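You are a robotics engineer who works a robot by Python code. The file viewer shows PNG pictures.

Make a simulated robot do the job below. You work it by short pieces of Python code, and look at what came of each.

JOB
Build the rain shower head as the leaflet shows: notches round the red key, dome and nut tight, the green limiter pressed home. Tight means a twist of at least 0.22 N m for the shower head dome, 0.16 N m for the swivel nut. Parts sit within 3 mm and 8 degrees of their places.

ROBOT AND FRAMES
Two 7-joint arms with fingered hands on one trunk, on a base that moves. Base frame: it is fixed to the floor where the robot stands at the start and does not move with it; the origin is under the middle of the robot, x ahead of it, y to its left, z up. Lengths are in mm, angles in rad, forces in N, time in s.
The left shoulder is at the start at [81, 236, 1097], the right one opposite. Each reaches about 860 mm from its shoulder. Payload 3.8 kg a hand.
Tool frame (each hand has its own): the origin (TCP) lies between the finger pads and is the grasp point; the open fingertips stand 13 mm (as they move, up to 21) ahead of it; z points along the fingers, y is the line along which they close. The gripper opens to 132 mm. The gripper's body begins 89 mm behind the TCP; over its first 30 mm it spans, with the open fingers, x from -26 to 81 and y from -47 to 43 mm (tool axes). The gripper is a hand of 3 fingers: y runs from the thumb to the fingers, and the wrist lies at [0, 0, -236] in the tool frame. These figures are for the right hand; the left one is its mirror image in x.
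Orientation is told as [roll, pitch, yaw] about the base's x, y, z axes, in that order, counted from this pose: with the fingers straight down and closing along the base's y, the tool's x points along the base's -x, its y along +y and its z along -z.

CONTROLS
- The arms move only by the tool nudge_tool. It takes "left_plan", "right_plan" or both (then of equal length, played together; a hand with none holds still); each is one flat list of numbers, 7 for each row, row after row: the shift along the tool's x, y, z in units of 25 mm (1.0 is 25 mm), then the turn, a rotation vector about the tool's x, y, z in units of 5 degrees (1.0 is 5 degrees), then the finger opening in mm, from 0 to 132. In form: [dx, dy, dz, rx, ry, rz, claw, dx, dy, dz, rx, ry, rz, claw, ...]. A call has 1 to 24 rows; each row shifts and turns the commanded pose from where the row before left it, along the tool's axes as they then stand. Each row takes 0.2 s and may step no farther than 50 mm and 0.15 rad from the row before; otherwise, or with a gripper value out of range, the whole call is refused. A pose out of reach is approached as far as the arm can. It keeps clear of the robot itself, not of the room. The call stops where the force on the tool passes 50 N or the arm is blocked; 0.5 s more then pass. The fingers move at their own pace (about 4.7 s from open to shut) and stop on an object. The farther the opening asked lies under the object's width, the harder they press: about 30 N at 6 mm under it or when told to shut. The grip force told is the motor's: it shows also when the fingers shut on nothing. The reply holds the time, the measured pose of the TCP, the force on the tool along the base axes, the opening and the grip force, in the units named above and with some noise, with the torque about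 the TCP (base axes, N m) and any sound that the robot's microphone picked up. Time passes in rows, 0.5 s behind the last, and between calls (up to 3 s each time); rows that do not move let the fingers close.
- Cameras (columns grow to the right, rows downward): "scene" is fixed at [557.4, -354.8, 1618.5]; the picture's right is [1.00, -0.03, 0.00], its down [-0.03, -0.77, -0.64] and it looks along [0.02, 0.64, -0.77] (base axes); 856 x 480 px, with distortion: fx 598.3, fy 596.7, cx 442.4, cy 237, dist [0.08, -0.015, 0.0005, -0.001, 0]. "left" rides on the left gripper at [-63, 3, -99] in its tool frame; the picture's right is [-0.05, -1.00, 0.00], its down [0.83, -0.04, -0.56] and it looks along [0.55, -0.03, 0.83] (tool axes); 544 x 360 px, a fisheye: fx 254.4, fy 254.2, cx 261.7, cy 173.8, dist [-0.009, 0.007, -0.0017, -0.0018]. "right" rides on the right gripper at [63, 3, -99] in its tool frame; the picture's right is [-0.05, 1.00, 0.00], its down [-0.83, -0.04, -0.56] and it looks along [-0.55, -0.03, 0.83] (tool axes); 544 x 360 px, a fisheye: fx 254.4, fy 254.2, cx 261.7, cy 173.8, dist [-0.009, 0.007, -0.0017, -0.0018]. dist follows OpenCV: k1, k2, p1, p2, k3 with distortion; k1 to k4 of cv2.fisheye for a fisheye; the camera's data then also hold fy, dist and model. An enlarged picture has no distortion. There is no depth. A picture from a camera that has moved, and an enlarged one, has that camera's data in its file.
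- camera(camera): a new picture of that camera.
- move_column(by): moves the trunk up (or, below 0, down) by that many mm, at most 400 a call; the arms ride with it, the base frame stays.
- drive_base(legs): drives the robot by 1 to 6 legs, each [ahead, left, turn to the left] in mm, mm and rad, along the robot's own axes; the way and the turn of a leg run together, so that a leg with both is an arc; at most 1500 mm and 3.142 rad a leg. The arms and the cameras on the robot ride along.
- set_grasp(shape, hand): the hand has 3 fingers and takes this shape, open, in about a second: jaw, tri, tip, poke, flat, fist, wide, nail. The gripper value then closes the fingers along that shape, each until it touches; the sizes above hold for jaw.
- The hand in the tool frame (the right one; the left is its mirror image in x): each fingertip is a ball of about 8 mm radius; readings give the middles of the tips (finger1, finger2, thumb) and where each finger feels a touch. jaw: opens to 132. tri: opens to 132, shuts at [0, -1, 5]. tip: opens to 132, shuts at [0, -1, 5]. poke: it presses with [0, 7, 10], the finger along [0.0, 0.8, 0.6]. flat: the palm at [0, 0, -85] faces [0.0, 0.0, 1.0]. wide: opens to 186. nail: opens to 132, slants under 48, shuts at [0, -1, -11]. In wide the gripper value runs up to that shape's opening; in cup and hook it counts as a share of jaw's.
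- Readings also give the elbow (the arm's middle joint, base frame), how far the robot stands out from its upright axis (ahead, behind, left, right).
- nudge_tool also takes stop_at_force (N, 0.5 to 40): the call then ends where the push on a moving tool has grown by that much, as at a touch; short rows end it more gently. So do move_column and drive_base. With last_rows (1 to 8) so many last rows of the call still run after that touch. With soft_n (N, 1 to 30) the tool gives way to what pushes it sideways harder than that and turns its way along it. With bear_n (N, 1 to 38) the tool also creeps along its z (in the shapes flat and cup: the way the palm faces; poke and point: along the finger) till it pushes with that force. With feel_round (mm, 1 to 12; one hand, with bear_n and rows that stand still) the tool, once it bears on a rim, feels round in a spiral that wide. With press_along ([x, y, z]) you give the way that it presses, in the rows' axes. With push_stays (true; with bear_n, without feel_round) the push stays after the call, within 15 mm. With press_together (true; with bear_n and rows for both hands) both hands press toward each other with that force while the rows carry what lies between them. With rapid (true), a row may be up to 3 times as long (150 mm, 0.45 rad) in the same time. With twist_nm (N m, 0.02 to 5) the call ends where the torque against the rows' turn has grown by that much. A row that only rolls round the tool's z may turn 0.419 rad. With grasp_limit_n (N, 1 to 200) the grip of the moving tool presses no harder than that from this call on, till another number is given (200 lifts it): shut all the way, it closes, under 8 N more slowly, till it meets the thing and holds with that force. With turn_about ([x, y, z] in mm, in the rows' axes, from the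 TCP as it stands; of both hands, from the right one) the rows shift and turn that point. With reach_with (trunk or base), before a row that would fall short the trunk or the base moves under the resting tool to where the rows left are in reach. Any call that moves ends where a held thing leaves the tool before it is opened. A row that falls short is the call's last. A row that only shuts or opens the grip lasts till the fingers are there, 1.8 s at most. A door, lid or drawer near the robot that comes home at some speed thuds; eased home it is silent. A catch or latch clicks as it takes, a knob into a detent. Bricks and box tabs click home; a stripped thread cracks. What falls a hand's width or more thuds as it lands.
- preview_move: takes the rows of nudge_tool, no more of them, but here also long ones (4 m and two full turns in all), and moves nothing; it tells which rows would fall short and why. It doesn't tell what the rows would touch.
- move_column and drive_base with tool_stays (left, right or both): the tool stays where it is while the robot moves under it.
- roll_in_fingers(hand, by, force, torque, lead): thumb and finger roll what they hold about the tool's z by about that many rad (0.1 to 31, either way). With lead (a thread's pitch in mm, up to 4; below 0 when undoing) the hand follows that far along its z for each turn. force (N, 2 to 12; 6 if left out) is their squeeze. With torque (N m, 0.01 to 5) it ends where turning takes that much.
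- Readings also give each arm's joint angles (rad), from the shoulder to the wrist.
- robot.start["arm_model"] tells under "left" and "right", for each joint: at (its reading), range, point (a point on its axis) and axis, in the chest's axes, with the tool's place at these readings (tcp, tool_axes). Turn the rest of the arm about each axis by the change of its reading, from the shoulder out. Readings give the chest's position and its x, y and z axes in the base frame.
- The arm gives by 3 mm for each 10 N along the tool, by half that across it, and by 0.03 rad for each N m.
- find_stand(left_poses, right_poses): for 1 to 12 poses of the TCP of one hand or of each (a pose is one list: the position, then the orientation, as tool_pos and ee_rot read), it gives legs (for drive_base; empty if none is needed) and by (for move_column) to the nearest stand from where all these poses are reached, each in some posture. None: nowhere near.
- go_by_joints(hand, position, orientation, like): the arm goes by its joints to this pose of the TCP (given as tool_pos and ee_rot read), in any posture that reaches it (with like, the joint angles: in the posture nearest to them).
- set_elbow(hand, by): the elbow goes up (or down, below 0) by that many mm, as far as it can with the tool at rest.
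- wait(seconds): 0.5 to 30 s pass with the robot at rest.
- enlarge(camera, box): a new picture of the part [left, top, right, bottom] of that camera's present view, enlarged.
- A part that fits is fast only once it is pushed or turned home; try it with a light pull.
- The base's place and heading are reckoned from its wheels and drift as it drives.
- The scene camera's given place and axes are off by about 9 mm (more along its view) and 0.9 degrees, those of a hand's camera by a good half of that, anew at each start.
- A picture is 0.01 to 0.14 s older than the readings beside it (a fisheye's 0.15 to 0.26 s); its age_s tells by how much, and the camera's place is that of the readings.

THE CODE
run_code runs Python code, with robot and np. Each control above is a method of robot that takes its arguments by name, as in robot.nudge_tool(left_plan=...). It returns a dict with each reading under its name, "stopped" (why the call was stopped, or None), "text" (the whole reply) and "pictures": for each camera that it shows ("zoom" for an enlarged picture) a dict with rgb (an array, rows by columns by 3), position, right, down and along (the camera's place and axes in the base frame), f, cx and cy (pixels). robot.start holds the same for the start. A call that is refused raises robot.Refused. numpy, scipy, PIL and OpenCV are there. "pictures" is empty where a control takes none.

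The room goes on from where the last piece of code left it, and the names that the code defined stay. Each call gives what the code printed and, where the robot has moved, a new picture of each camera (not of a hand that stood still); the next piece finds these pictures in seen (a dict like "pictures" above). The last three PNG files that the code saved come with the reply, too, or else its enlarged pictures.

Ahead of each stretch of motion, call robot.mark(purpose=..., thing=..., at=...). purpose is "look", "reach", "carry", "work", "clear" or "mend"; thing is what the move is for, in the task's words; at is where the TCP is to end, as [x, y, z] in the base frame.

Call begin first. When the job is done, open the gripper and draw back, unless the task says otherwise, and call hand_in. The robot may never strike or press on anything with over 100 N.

Request:
begin()

```text
The code runs in /workdir/runs/start0.
t: 0.0
left_tool_pos: [374.2, 231.1, 1035.0]
left_ee_rot: [0.001, 0.0, 0.0]
left_ft_force: [0.4, -0.2, -0.7]
left_torque: [-0.02, 0.01, -0.01]
left_gripper_width: 131.9
left_gripper_force: 0.0
left_shape: jaw
left_fingertips: [[-11.9, 73.8, 5.0], [11.7, 74.1, 4.4], [-0.8, -74.8, 3.7]]
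left_joint angles: [1.696, 1.367, -0.579, 2.176, -1.138, 1.983, -0.239]
left_elbow: [283.5, 484.4, 1141.6]
right_tool_pos: [363.4, -80.9, 1088.8]
right_ee_rot: [0.0, 0.0, -0.003]
right_ft_force: [-0.6, -0.4, -0.4]
right_torque: [0.02, 0.0, -0.02]
right_gripper_width: 131.7
right_gripper_force: 0.0
right_shape: jaw
right_fingertips: [[12.3, 73.6, 5.2], [-11.8, 74.0, 4.1], [-0.8, -74.7, 4.7]]
right_joint angles: [2.196, 0.984, -0.937, 1.993, 2.089, -1.89, 0.075]
right_elbow: [357.7, -360.7, 1216.0]
trunk travel left (down, up): [-394.0, 88.0]
robot x, y, heading: [-0.8, 0.3, 0.002]
stands out: [461.0, 280.0, 556.0, 429.0]
chest position: [36.1, -0.2, 1094.0]
chest axes: [[0.9088, 0.0, -0.4171], [0.0, 1.0, 0.0], [0.4171, 0.0, 0.9088]]
at 0 s; pictures: scene, right, left
```

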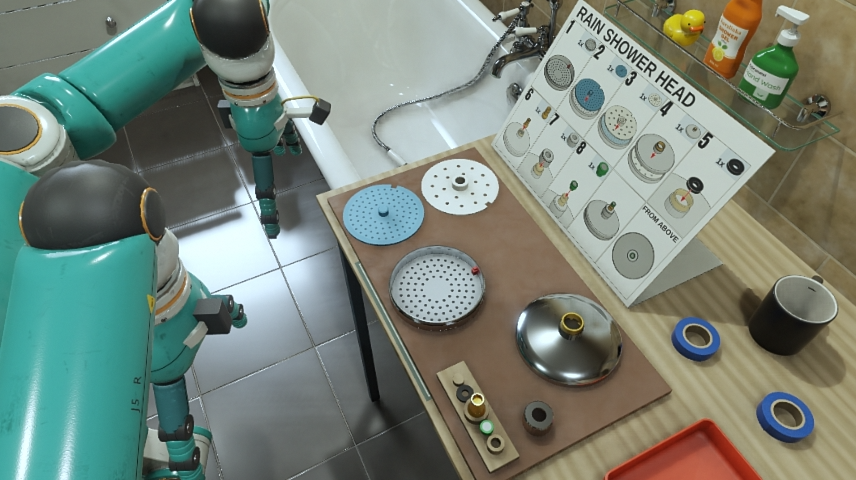

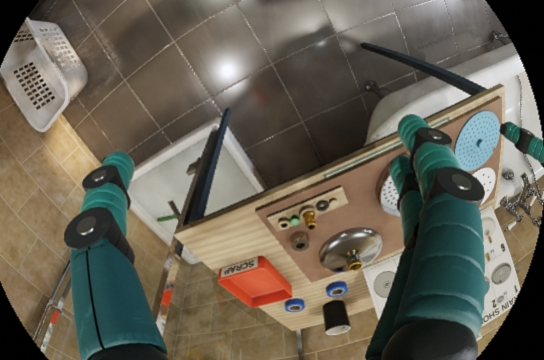

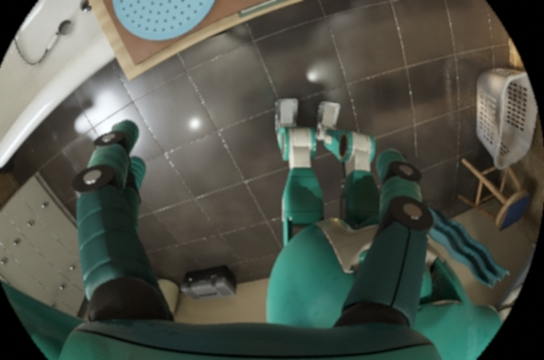

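```python
from PIL import Image
import cv2, json
print(robot.start.keys())
print({k:(v if k!='rgb' else v.shape) for k,v in robot.start['pictures']['scene'].items()})
print(json.dumps(robot.start['arm_model'],default=str))
def zoom(cam,box,name=None):
    r=robot.enlarge(camera=cam,box=box)
    p=r['pictures']['zoom']
    if name: Image.fromarray(p['rgb']).save(name)
    return p
z1=zoom('scene',[490,0,780,310],'z1.png')
print({k:(v if k!='rgb' else v.shape) for k,v in z1.items()})
z2=zoom('scene',[520,10,670,160],'z2.png')
z3=zoom('scene',[490,80,630,240],'z3.png')
```

```text
dict_keys(['stopped', 'text', 't', 'left_tool_pos', 'left_ee_rot', 'left_ft_force', 'left_torque', 'left_gripper_width', 'left_gripper_force', 'left_shape', 'left_fingertips', 'left_joint angles', 'left_elbow', 'right_tool_pos', 'right_ee_rot', 'right_ft_force', 'right_torque', 'right_gripper_width', 'right_gripper_force', 'right_shape', 'right_fingertips', 'right_joint angles', 'right_elbow', 'trunk travel left (down, up)', 'robot x, y, heading', 'stands out', 'chest position', 'chest axes', 'pictures', 'arm_model'])
{'position': array([ 557.4, -354.8, 1618.5]), 'right': array([ 0.9994, -0.0337,  0.    ]), 'down': array([-0.026 , -0.7686, -0.6391]), 'along': array([ 0.0216,  0.6388, -0.7691]), 'f': 598.3, 'cx': 442.4, 'cy': 237.0, 'fy': 596.7, 'dist': array([ 0.08  , -0.015 ,  0.0005, -0.001 ,  0.    ]), 'model': 'radial', 'age_s': 0.044, 'rgb': (480, 856, 3)}
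{"left": {"at": [1.69594, 1.36624, -0.57875, 2.17695, -1.13848, 1.98234, -0.23981], "range": [[-1.15192, 2.96706], [-0.40143, 2.56563], [-2.56563, 2.56563], [0.03491, 2.51327], [-2.86234, 2.86234], [-2.00713, 2.00713], [-3.00197, 3.00197]], "point": [[20.0, 173.9, 0.0], [40.2, 236.1, 21.9], [86.6, 315.3, 52.5], [205.8, 484.7, 146.8], [226.7, 411.2, 210.8], [233.0, 231.0, 302.8], [256.0, 231.0, 252.8]], "axis": [[0.0, -0.9553, -0.2955], [-0.1249, -0.2932, 0.9479], [-0.4797, -0.8184, -0.3164], [0.7954, -0.2533, -0.5506], [-0.0312, 0.8901, -0.4546], [0.8828, 0.2378, 0.405], [-0.417, 0.0003, 0.9089]], "slides": [false, false, false, false, false, false, false], "tcp": [331.6, 231.0, 88.0], "tool_axes": [[-0.9089, -0.0003, -0.417], [-0.0002, 1.0, -0.0004], [0.417, -0.0003, -0.9089]]}, "right": {"at": [2.19493, 0.98454, -0.93794, 1.99264, 2.08881, -1.88949, 0.07592], "range": [[-1.15192, 2.96706], [-0.40143, 2.56563], [-2.56563, 2.56563], [0.03491, 2.51327], [-2.86234, 2.86234], [-2.00713, 2.00713], [-3.00197, 3.00197]], "point": [[20.0, -173.9, 0.0], [36.6, -233.4, 30.9], [97.4, -278.8, 90.8], [241.3, -360.5, 247.1], [240.5, -273.0, 294.9], [201.0, -81.4, 346.7], [223.9, -81.4, 296.7]], "axis": [[0.0, -0.9553, 0.2955], [0.5843, -0.2398, -0.7753], [0.6287, -0.4702, 0.6193], [-0.7746, -0.3089, 0.5518], [-0.1952, 0.9468, 0.256], [0.9062, 0.0743, 0.4163], [0.4174, 0.0008, -0.9087]], "slides": [false, false, false, false, false, false, false], "tcp": [299.6, -81.2, 131.9], "tool_axes": [[-0.9087, 0.0015, -0.4174], [0.001, 1.0, 0.0014], [0.4174, 0.0008, -0.9087]]}}
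{'position': array([ 557.4, -354.8, 1618.5]), 'right': array([ 0.9994, -0.0337,  0.    ]), 'down': array([-0.026 , -0.7686, -0.6391]), 'along': array([ 0.0216,  0.6388, -0.7691]), 'f': 930.7, 'cx': 182.4, 'cy': 365.3, 'age_s': 0.044, 'rgb': (479, 856, 3)}
at 0 s; pictures: z1.png, z2.png, z3.png
```

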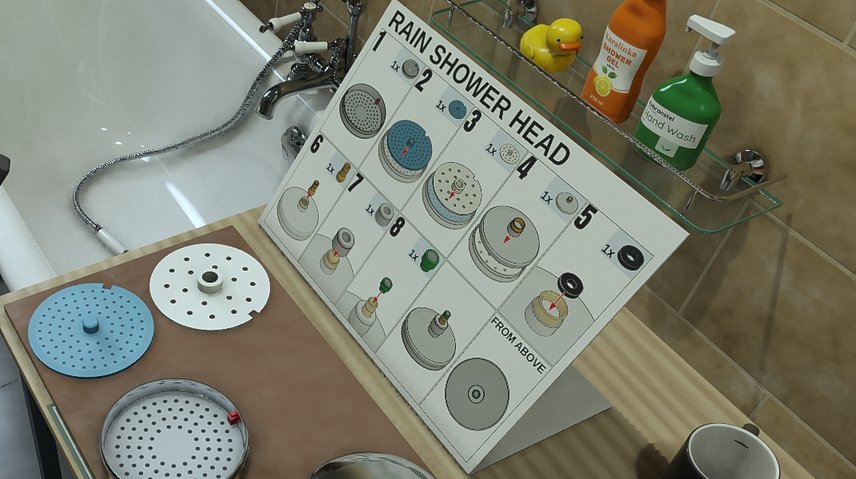

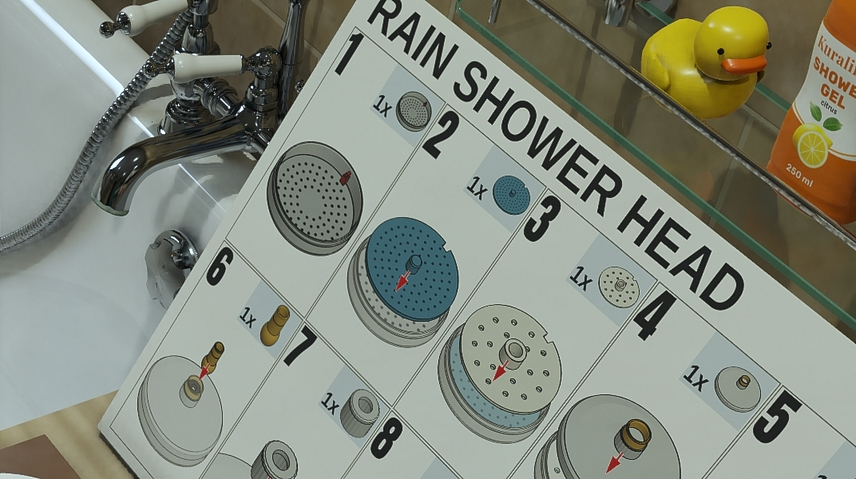

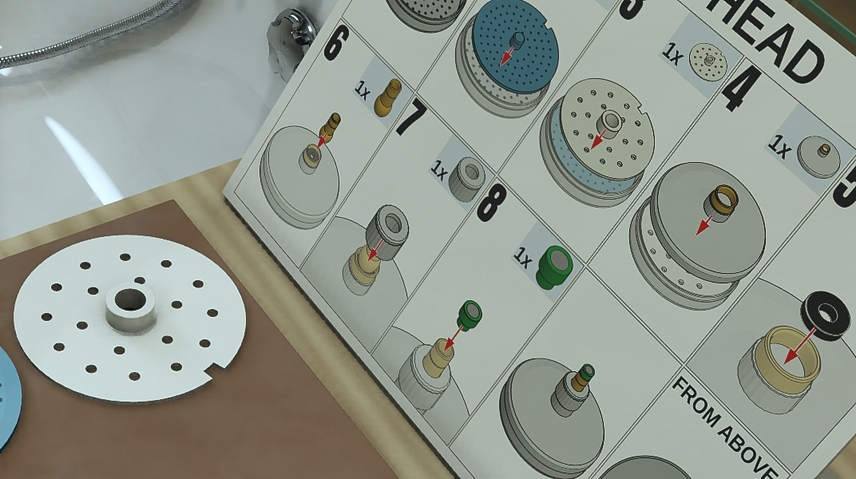

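```python
z=zoom('scene',[495,95,575,185],'z1.png')
z=zoom('scene',[530,140,630,245],'z2.png')
z=zoom('scene',[420,350,570,480],'z3.png')
```

```text
at 0 s; pictures: z1.png, z2.png, z3.png
```

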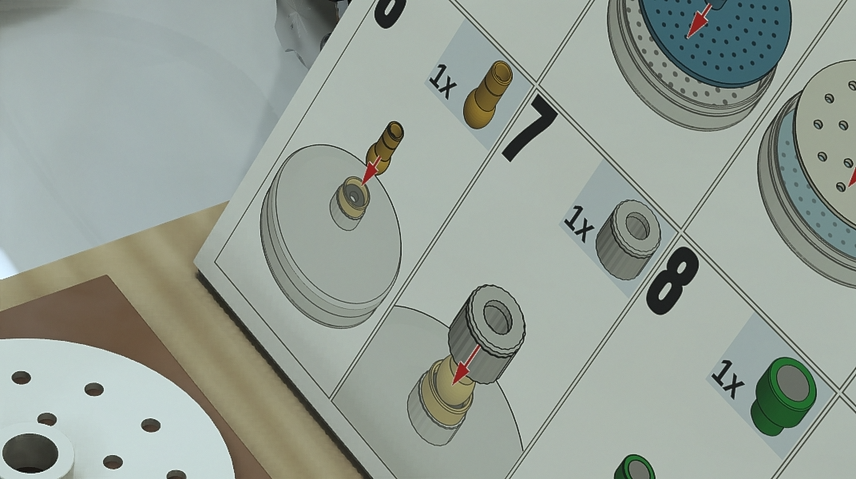

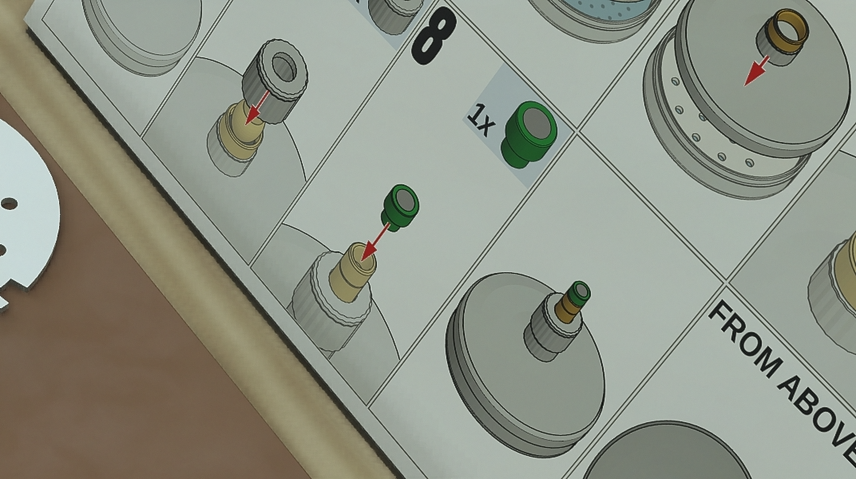

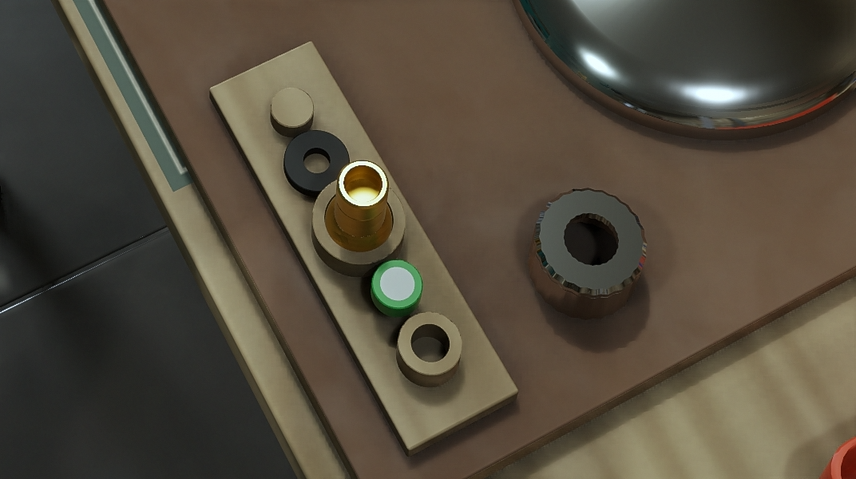

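```python
z=zoom('scene',[335,150,505,250],'z1.png')
z=zoom('scene',[370,240,510,335],'z2.png')
z=zoom('scene',[500,285,640,390],'z3.png')
```

```text
at 0 s; pictures: z1.png, z2.png, z3.png
```

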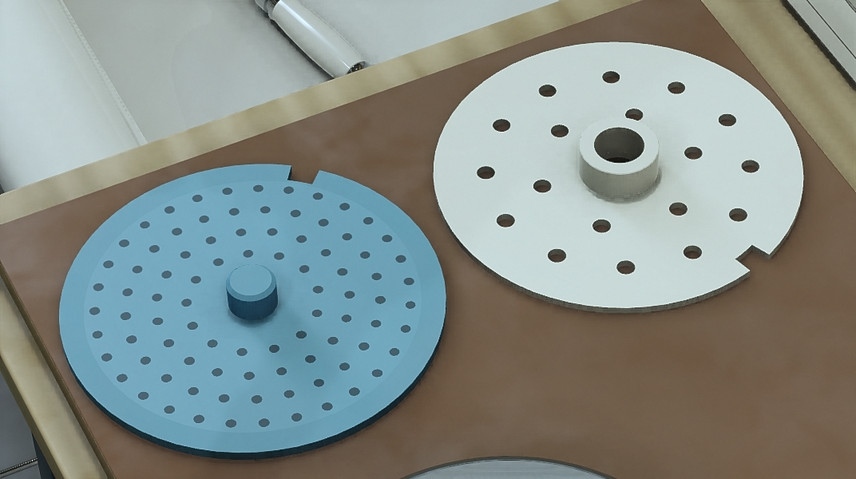

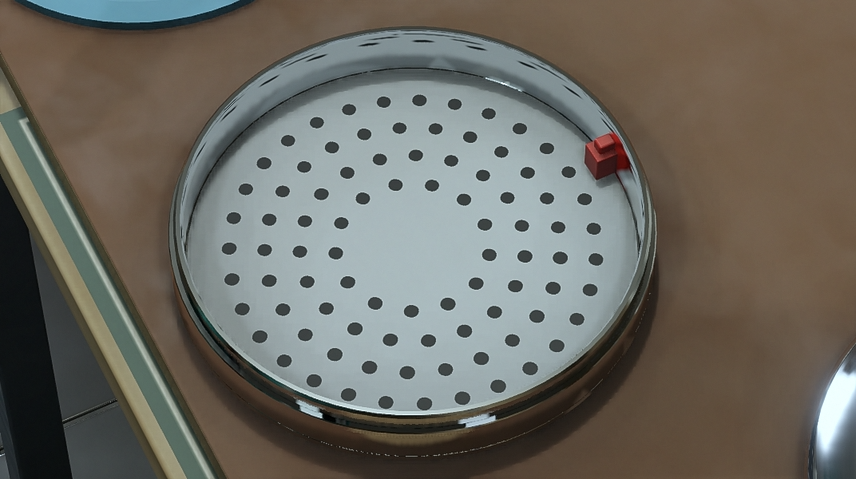

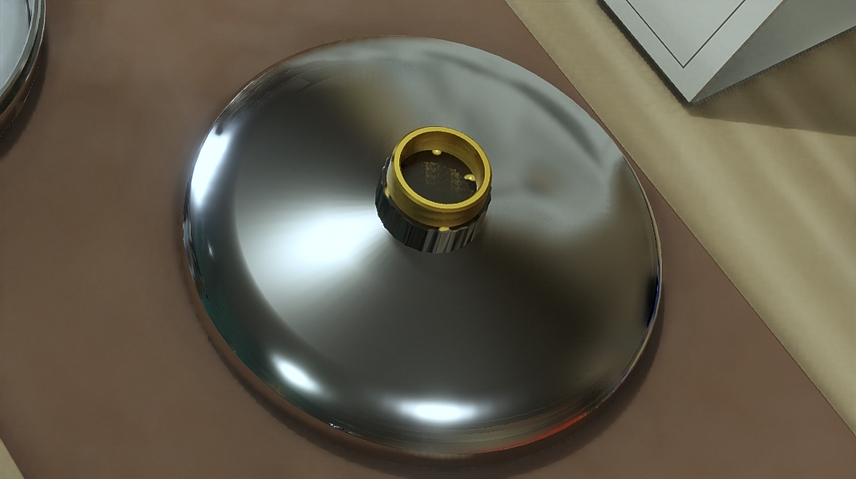

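```python
zr1=zoom('right',[255,170,395,280],'z1.png')
zr2=zoom('right',[265,185,350,260],'z2.png')
zl1=zoom('left',[80,0,300,100],'z3.png')
for z in (zr1,zr2,zl1): print({k:(v if k!='rgb' else v.shape) for k,v in z.items()})
for c in ('left','right'): print({k:(v if k!='rgb' else v.shape) for k,v in robot.start['pictures'][c].items()})
```

```text
{'position': array([ 301.1,  -78.4, 1187.2]), 'right': array([0.0529, 0.9986, 0.0024]), 'down': array([ 0.8306, -0.0453,  0.5551]), 'along': array([ 0.5544, -0.0273, -0.8318]), 'f': 836.9, 'cx': 23.1, 'cy': 71.2, 'age_s': 0.185, 'rgb': (544, 544, 3)}
{'position': array([ 301.1,  -78.4, 1187.2]), 'right': array([0.0529, 0.9986, 0.0024]), 'down': array([ 0.8306, -0.0453,  0.5551]), 'along': array([ 0.5544, -0.0273, -0.8318]), 'f': 1490.5, 'cx': -19.4, 'cy': -36.3, 'age_s': 0.185, 'rgb': (544, 544, 3)}
{'position': array([ 436.9,  233.9, 1134.2]), 'right': array([ 5.120e-02, -9.987e-01,  4.000e-04]), 'down': array([-0.8309, -0.0424,  0.5548]), 'along': array([-0.554 , -0.0286, -0.832 ]), 'f': 420.8, 'cx': 467.3, 'cy': 558.9, 'age_s': 0.245, 'rgb': (544, 544, 3)}
{'position': array([ 436.9,  233.9, 1134.2]), 'right': array([ 5.120e-02, -9.987e-01,  4.000e-04]), 'down': array([-0.8309, -0.0424,  0.5548]), 'along': array([-0.554 , -0.0286, -0.832 ]), 'f': 254.4, 'cx': 261.7, 'cy': 173.8, 'fy': 254.2, 'dist': array([-0.009 ,  0.007 , -0.0017, -0.0018]), 'model': 'fisheye', 'age_s': 0.245, 'rgb': (360, 544, 3)}
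{'position': array([ 301.1,  -78.4, 1187.2]), 'right': array([0.0529, 0.9986, 0.0024]), 'down': array([ 0.8306, -0.0453,  0.5551]), 'along': array([ 0.5544, -0.0273, -0.8318]), 'f': 254.4, 'cx': 261.7, 'cy': 173.8, 'fy': 254.2, 'dist': array([-0.009 ,  0.007 , -0.0017, -0.0018]), 'model': 'fisheye', 'age_s': 0.185, 'rgb': (360, 544, 3)}
at 0 s; pictures: z1.png, z2.png, z3.png
```

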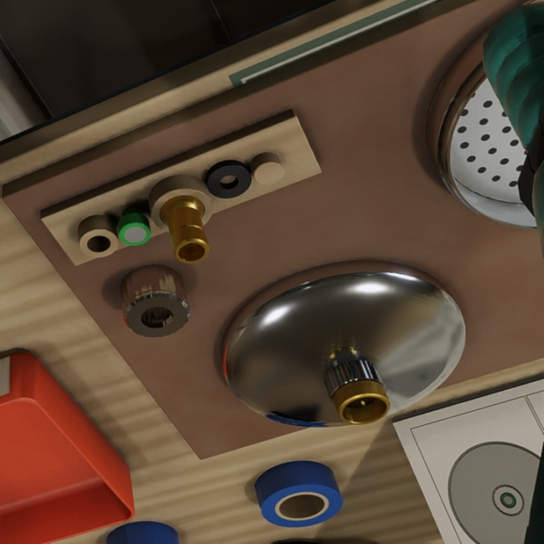

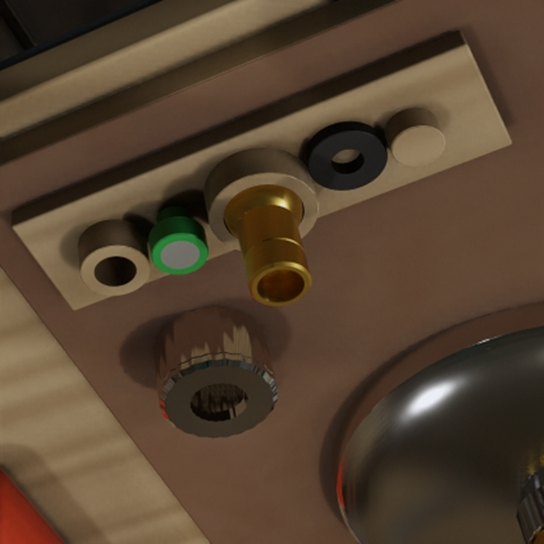

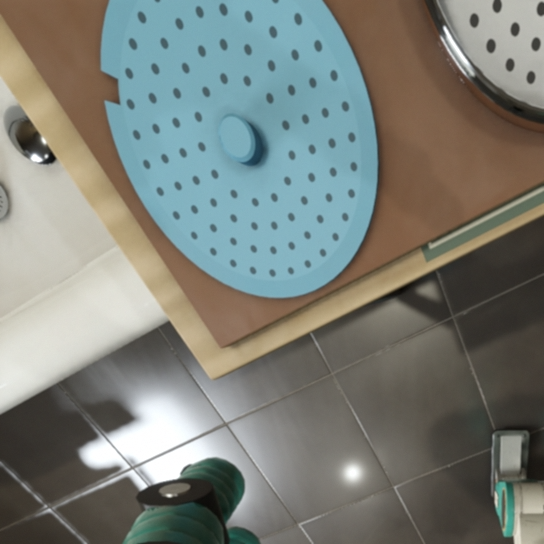

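```python
from scipy.spatial.transform import Rotation as Rot
from scipy.optimize import least_squares
np.set_printoptions(precision=2,suppress=True,linewidth=160)
def camR(p):
    R=np.array([p['right'],p['down'],p['along']],float).T
    u,s,vt=np.linalg.svd(R); return u@vt
def ray_c(p,uv):
    uv=np.array(uv,float).reshape(-1,2)
    if 'model' in p:
        K=np.array([[p['f'],0,p['cx']],[0,p['fy'],p['cy']],[0,0,1.]])
        if p['model']=='fisheye': n=cv2.fisheye.undistortPoints(uv.reshape(-1,1,2),K,np.array(p['dist'],float)).reshape(-1,2)
        else: n=cv2.undistortPoints(uv.reshape(-1,1,2),K,np.array(p['dist'],float)).reshape(-1,2)
    else: n=(uv-[p['cx'],p['cy']])/p['f']
    d=np.c_[n,np.ones(len(n))]
    return d/np.linalg.norm(d,axis=1)[:,None]
def ray(p,uv): return np.array(p['position'],float),(camR(p)@ray_c(p,uv).T).T
def onz(p,uv,z):
    o,d=ray(p,uv); return np.squeeze(o+d*((z-o[2])/d[:,2])[:,None])
def proj(p,X):
    X=np.array(X,float).reshape(-1,3)
    c=(X-p['position'])@camR(p)
    if 'model' in p:
        K=np.array([[p['f'],0,p['cx']],[0,p['fy'],p['cy']],[0,0,1.]])
        if p['model']=='fisheye': return np.squeeze(cv2.fisheye.projectPoints(c.reshape(-1,1,3),np.zeros(3),np.zeros(3),K,np.array(p['dist'],float))[0])
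        return np.squeeze(cv2.projectPoints(c,np.zeros(3),np.zeros(3),K,np.array(p['dist'],float))[0])
    return np.squeeze(c[:,:2]/c[:,2:]*p['f']+[p['cx'],p['cy']])
def tri(obs):
    A=np.zeros((3,3));b=np.zeros(3);L=[]
    for p,uv in obs:
        o,d=ray(p,uv);d=d[0];M=np.eye(3)-np.outer(d,d);A+=M;b+=M@o;L.append((o,M))
    X=np.linalg.solve(A,b)
    return X,[round(float(np.linalg.norm(M@(X-o))),1) for o,M in L]
s_small=zoom('scene',[420,350,570,480]); s_disc=zoom('scene',[335,150,505,250]); s_face=zoom('scene',[370,240,510,335]); s_dome=zoom('scene',[500,285,640,390])
for n,a,b in [('c1',(210,89),(461,43)),('c2',(311,41),(512,141)),('c3',(517,392),(76,308)),('c4',(409,451),(10,223)),('green',(398,283),(179,254)),('stem',(363,184),(280,284)),('nut',(591,239),(219,402)),('washer',(316,160),(347,158)),('peg',(292,107),(418,145)),('cup',(430,343),(115,271))]:
    print(n,*tri([(s_small,a),(zr2,b)]))
print('dome',*tri([(s_dome,(442,167)),(zr1,(364,407))]))
print('blueknob',*tri([(s_disc,(251,279)),(zl1,(235,137))]))
print('bluenotch',*tri([(s_disc,(290,179)),(zl1,(119,103))]),*tri([(s_disc,(313,182)),(zl1,(119,78))]))
```

```text
c1 [563.06  42.67 843.49] [4.0, 4.0]
c2 [602.4   62.96 841.62] [4.4, 4.4]
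c3 [668.19 -71.33 838.55] [6.5, 6.5]
c4 [628.97 -90.95 838.66] [6.0, 6.0]
green [627.7  -39.36 856.96] [5.5, 5.5]
stem [615.74 -13.75 882.54] [5.4, 5.4]
nut [697.68 -24.72 855.54] [5.7, 5.7]
washer [601.68  12.05 846.47] [4.8, 4.8]
peg [593.5   31.1  851.42] [4.8, 4.8]
cup [637.75 -58.97 852.76] [6.0, 6.0]
dome [760.26 100.74 878.05] [3.9, 3.9]
blueknob [482.53 341.71 864.14] [3.6, 3.6]
bluenotch [493.46 393.5  860.73] [1.8, 1.8] [501.64 390.35 861.51] [1.2, 1.2]
at 0 s; pictures: 015_zoom.png, 016_zoom.png, 017_zoom.png
```

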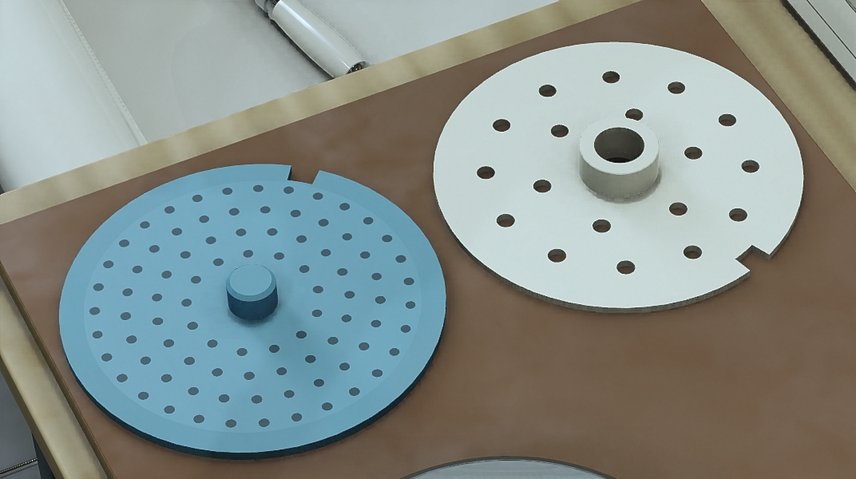

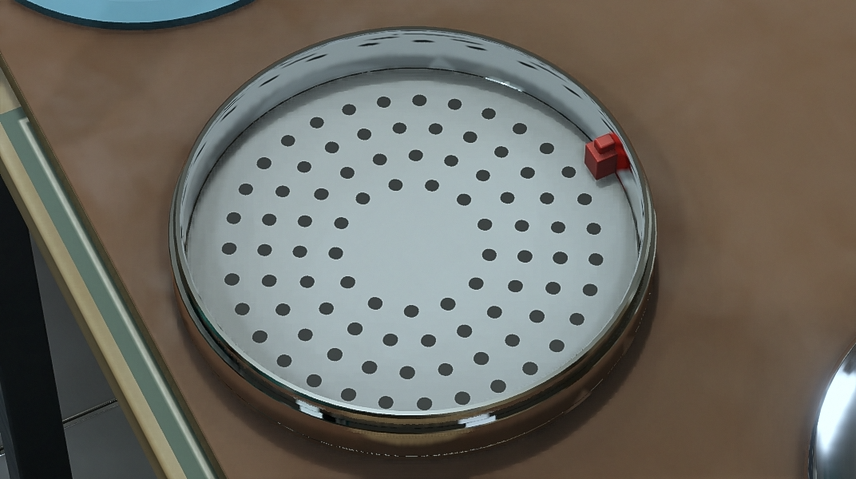

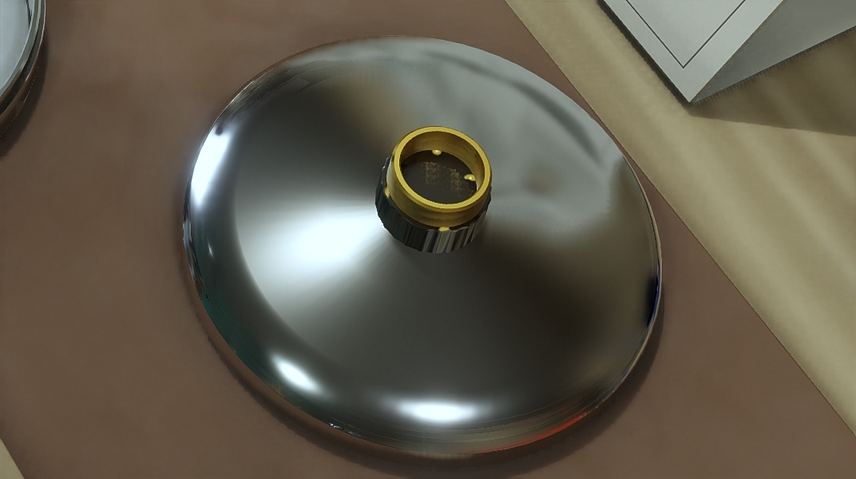

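```python
S0=robot.start['pictures']
for c in S0:
    im=Image.fromarray(S0[c]['rgb']); im.resize((im.width*2,im.height*2),Image.LANCZOS).save(f'big_{c}.png')
for n,uv in dict(tc=(317,196),te=(462,479),mat1=(328,199),mat2=(475,148),mat3=(671,391),face=(437,290),blue=(383,215),white=(460,187),dome=(569,342),leafL=(492,146),leafR=(628,308)).items(): print(n,onz(S0['scene'],uv,838))
```

```text
tc [358.1  396.76 838.  ]
te [ 590.65 -103.53  838.  ]
mat1 [378.3  388.73 838.  ]
mat2 [649.85 515.44 838.  ]
mat3 [885.24   6.15 838.  ]
face [567.1  184.74 838.  ]
blue [477.23 347.08 838.  ]
white [615.36 411.1  838.  ]
dome [758.87  85.74 838.  ]
leafL [683.15 520.01 838.  ]
leafR [858.86 142.15 838.  ]
at 0 s; pictures: big_scene.png, big_right.png, big_left.png
```

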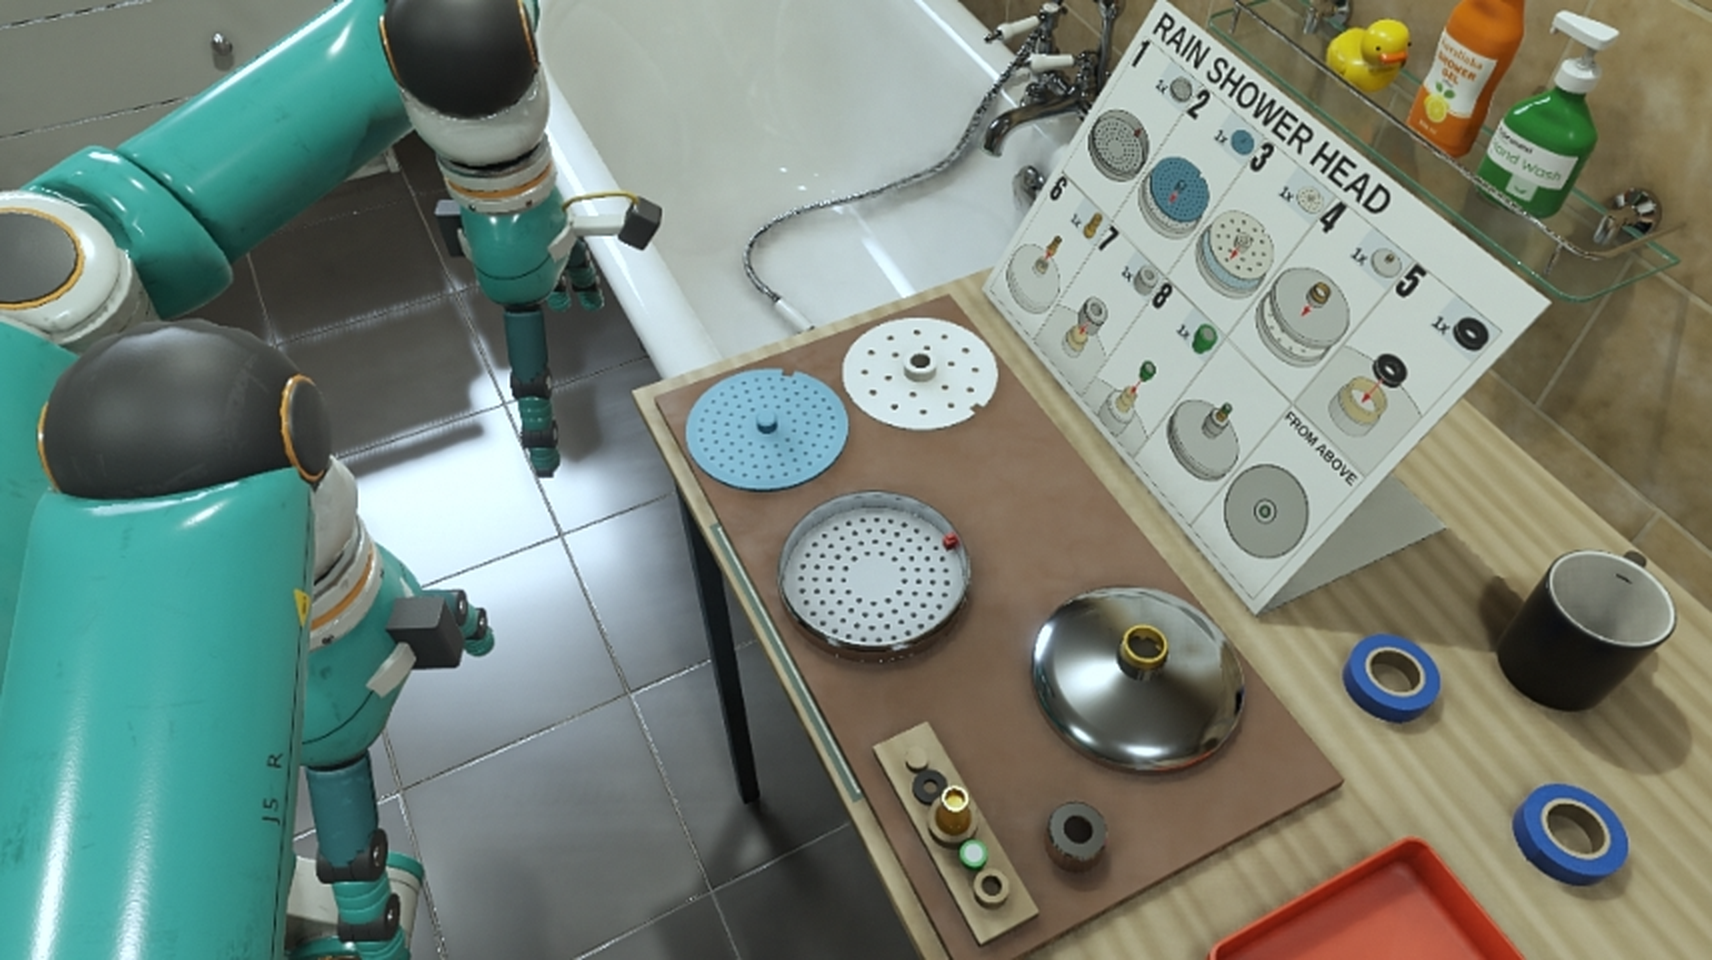

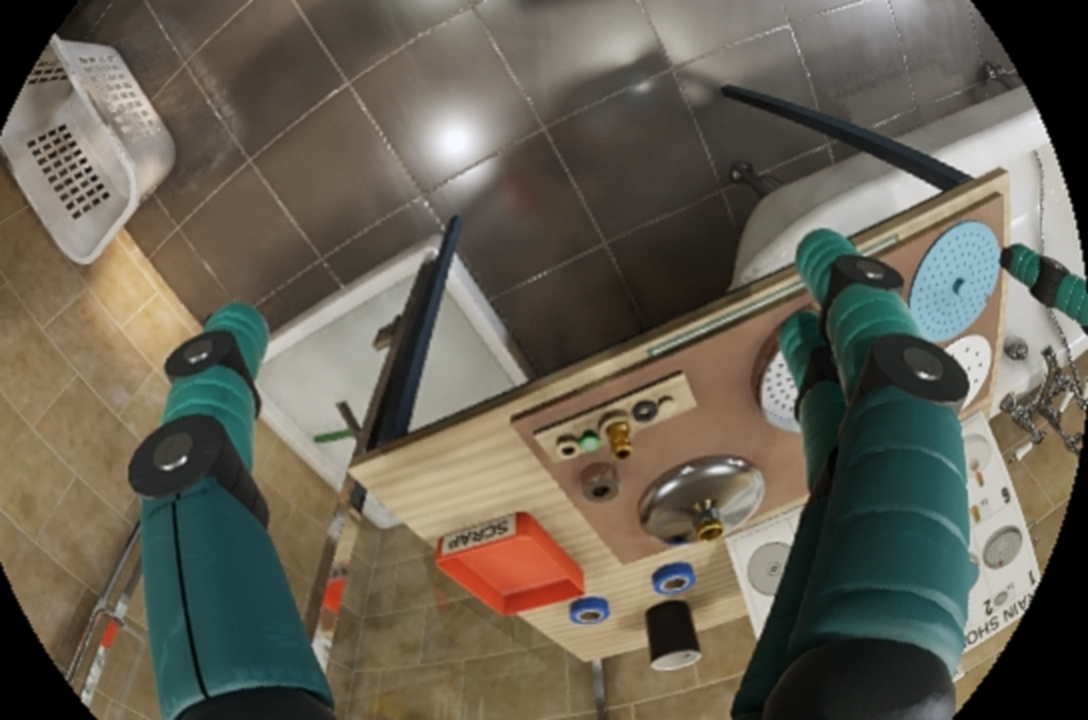

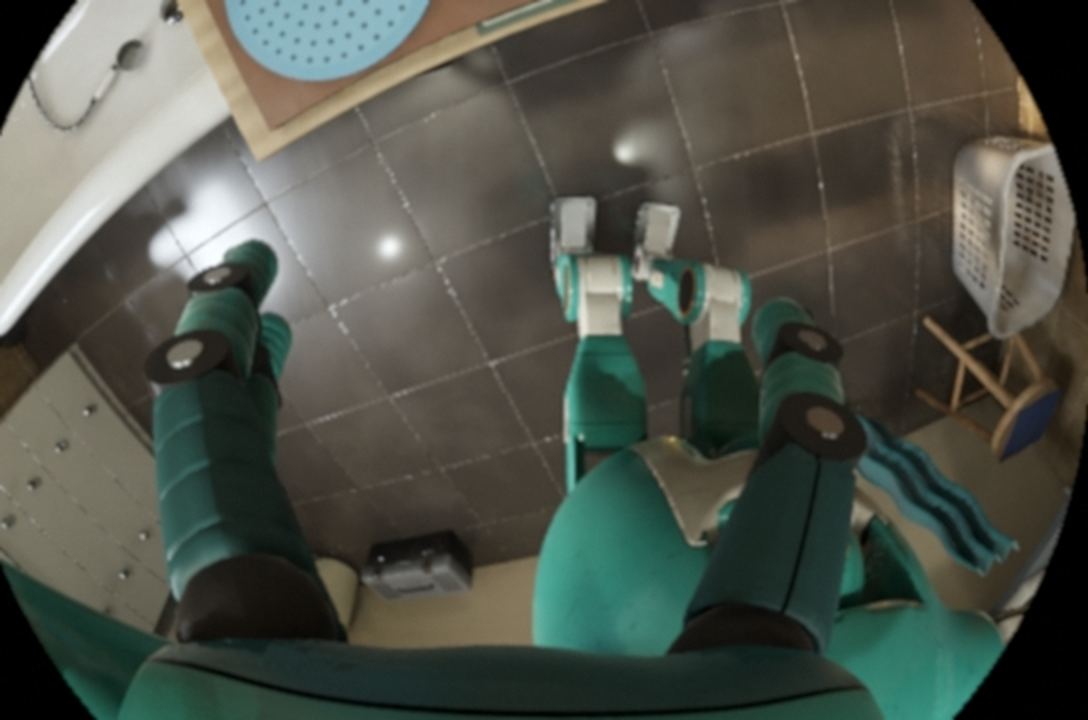

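```python
def zc(cam,u,v,name=None,k=6):
    if cam=='scene': w,h=856/k/2,480/k/2
    else: w=h=544/k/2
    W,H=(856,480) if cam=='scene' else (544,360)
    b=[max(0,u-w),max(0,v-h),min(W,u+w),min(H,v+h)]
    return zoom(cam,[int(round(x)) for x in b],name)
SZ={}
for n,(u,v) in dict(blue=(383,215),white=(460,187),face=(437,287),dome=(569,338),strip=(485,405),strip2=(500,438),corner=(330,200),matfar=(475,150),matr=(660,395),lhand=(275,190),rhand=(230,320),label=(410,380)).items():
    SZ[n]=zc('scene',u,v)
RZ={}
for n,(u,v) in dict(strip=(305,215),dome=(350,250),blue=(478,135),face=(392,190),white=(485,185),matc=(310,275),tcorner=(185,230),thumb=(110,170),fing=(415,145),lthumb=(505,135)).items():
    RZ[n]=zc('right',u,v)
LZ={}
for n,(u,v) in dict(blue=(160,45),label=(255,45),fing=(125,145),thumb=(395,170)).items():
    LZ[n]=zc('left',u,v)
def crop(p,box,k,name,grid=0,pts=None,gamma=1.0):
    a=p['rgb'] if isinstance(p,dict) else p
    x0,y0,x1,y1=box
    im=cv2.resize(a[y0:y1,x0:x1],None,fx=k,fy=k,interpolation=cv2.INTER_CUBIC)
    if gamma!=1: im=(255*(im/255.)**gamma).astype(np.uint8)
    im=np.ascontiguousarray(im)
    if grid:
        for x in range((x0//grid+1)*grid,x1,grid):
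            X=int((x-x0+.5)*k); cv2.line(im,(X,0),(X,8),(255,255,0),1); cv2.putText(im,str(x),(X-12,20),0,0.35,(255,255,0),1)
            for y in range((y0//grid+1)*grid,y1,grid): cv2.circle(im,(X,int((y-y0+.5)*k)),1,(255,255,0),-1)
        for y in range((y0//grid+1)*grid,y1,grid):
            Y=int((y-y0+.5)*k); cv2.line(im,(0,Y),(8,Y),(255,255,0),1); cv2.putText(im,str(y),(10,Y+4),0,0.35,(255,255,0),1)
    if pts is not None:
        for q in np.array(pts).reshape(-1,2):
            if np.all(np.abs(q)<1e4): cv2.circle(im,(int((q[0]-x0+.5)*k),int((q[1]-y0+.5)*k)),1,(255,0,255),-1)
    if name: Image.fromarray(im).save(name)
    return im
_=crop(SZ['strip'],(200,0,856,479),2,'a.png',50,gamma=0.7)
_=crop(RZ['strip'],(0,0,544,544),2,'b.png',50,gamma=0.6)
_=crop(SZ['face'],(100,0,760,479),2,'c.png',50,gamma=0.7)
```

```text
at 0 s; pictures: a.png, b.png, c.png
```

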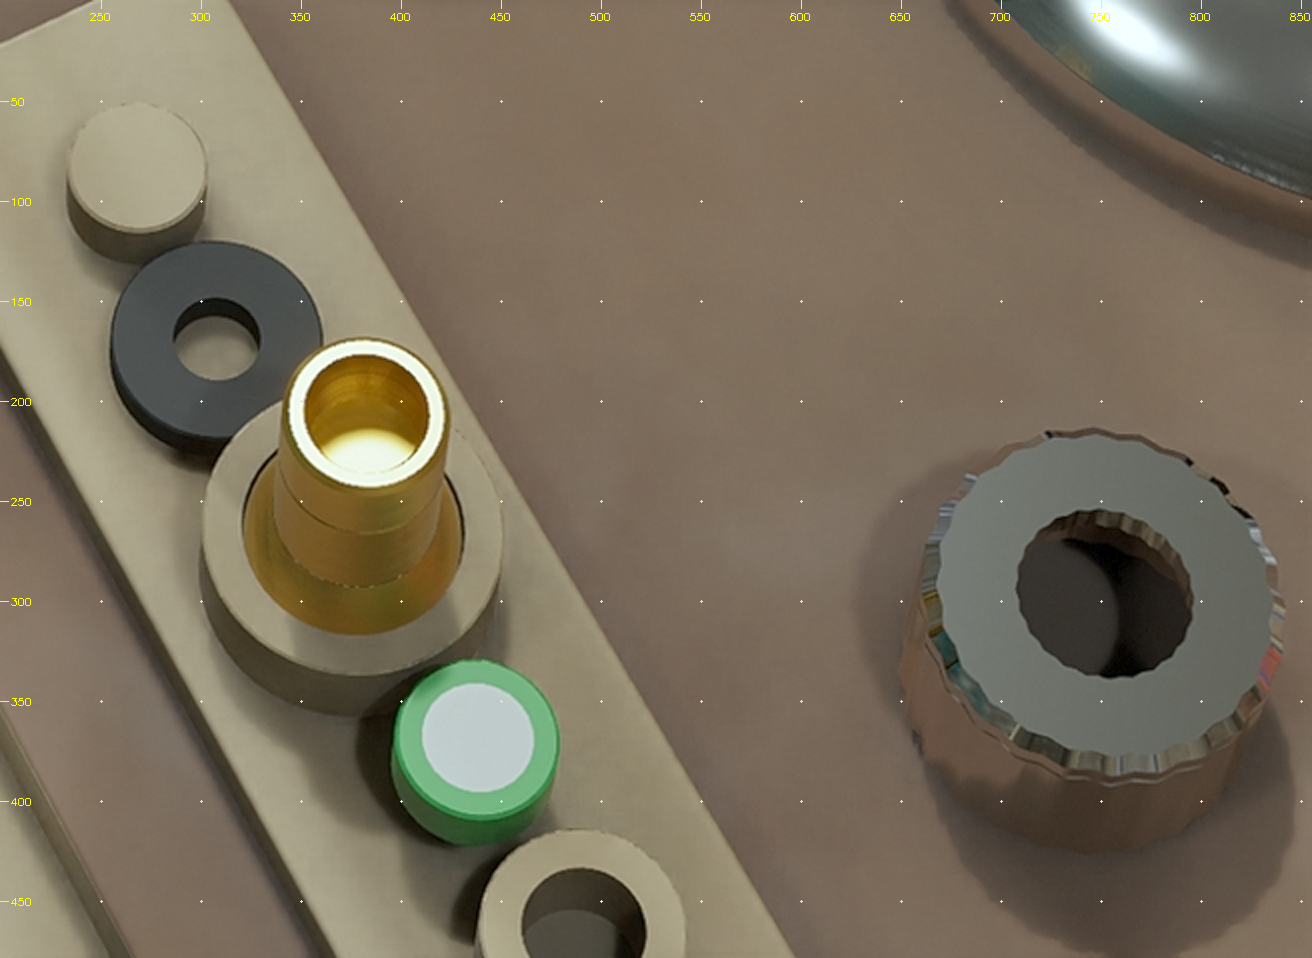

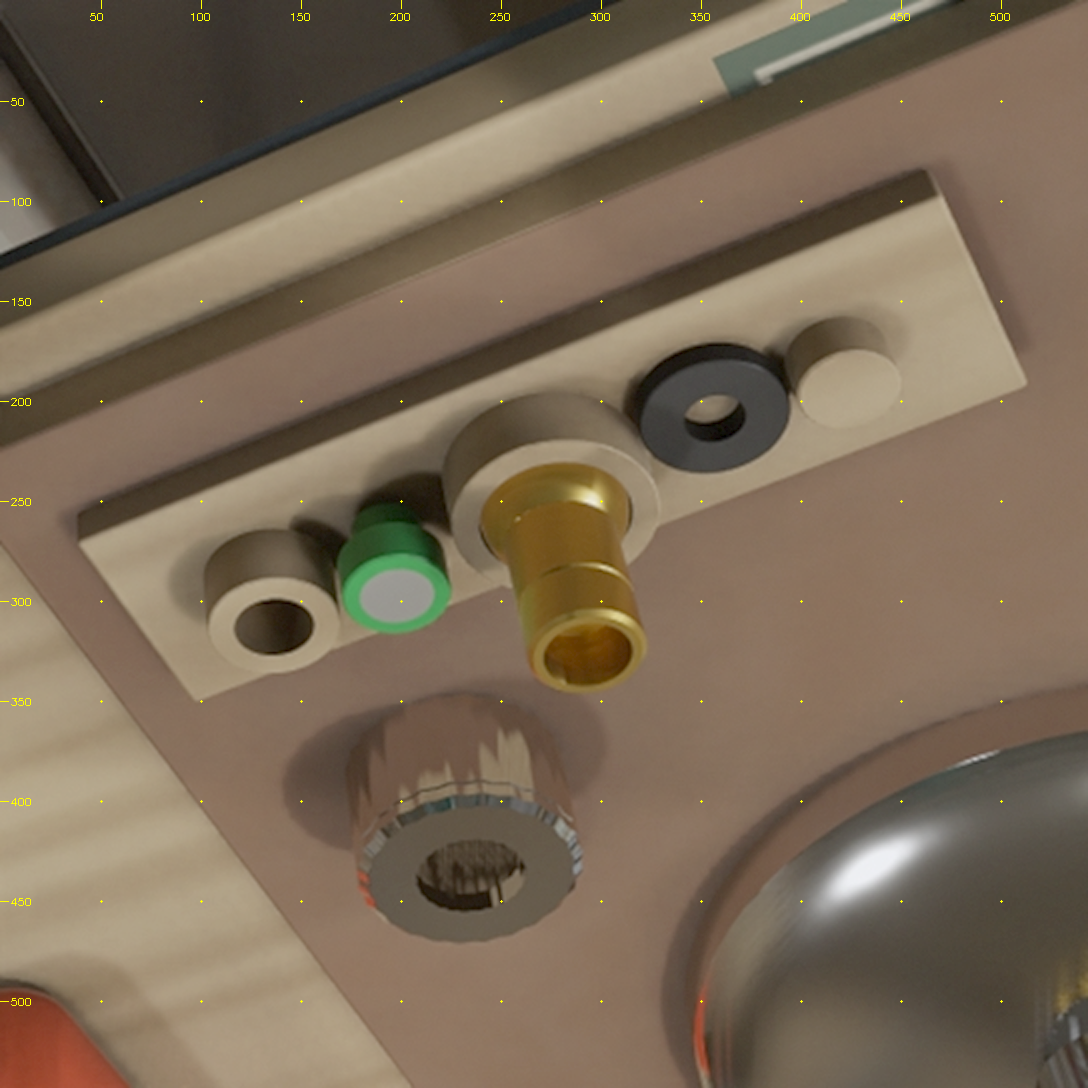

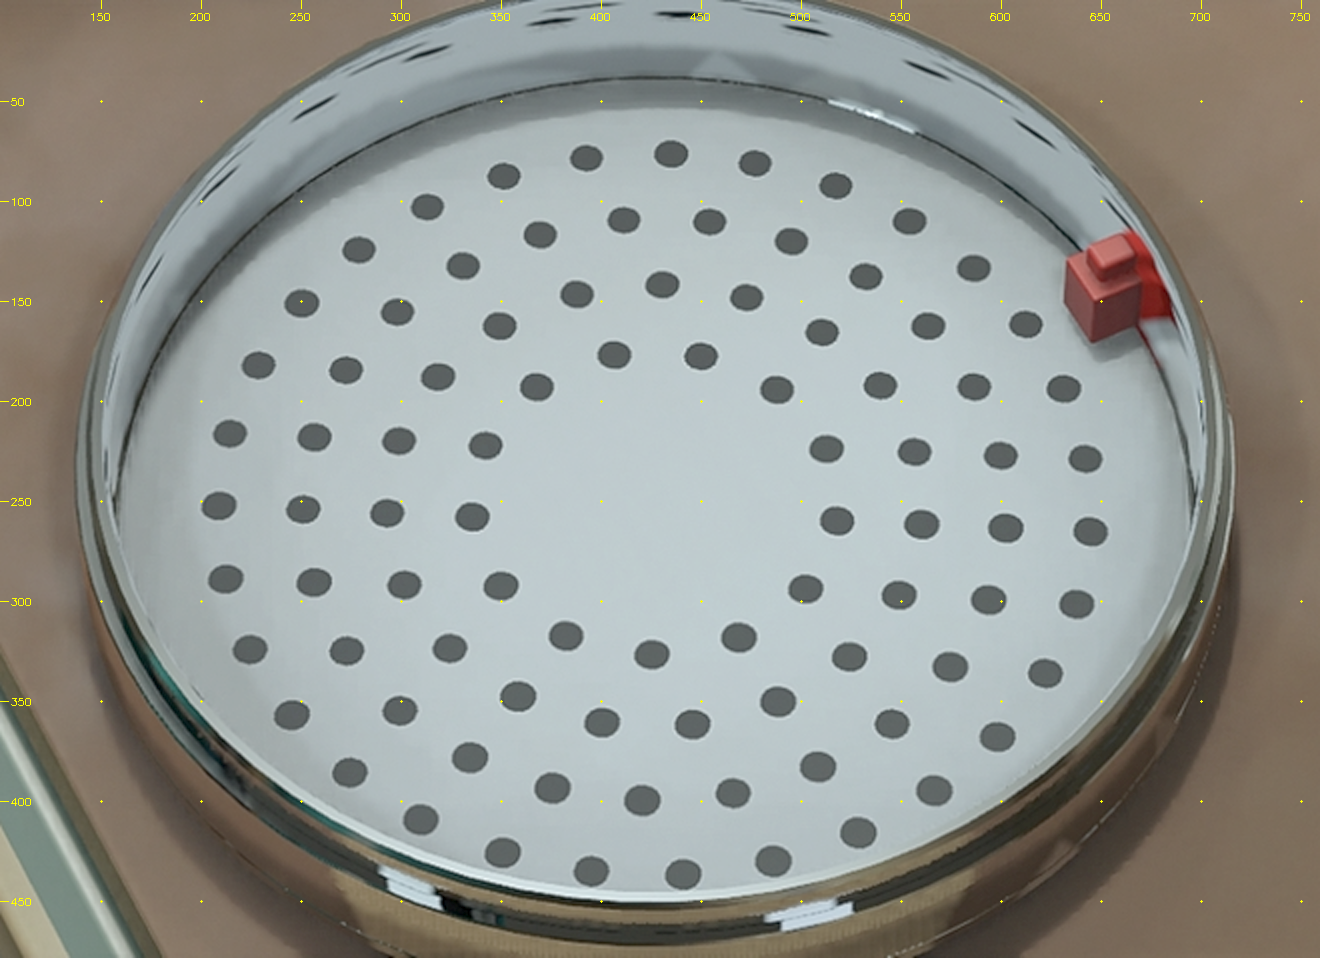

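```python
_=crop(SZ['dome'],(340,70,560,290),5,'a.png',20,gamma=0.6)
_=crop(SZ['blue'],(150,30,700,450),2,'b.png',50,gamma=0.8)
_=crop(SZ['white'],(150,30,700,450),2,'c.png',50,gamma=1.3)
```

```text
at 0 s; pictures: a.png, b.png, c.png
```

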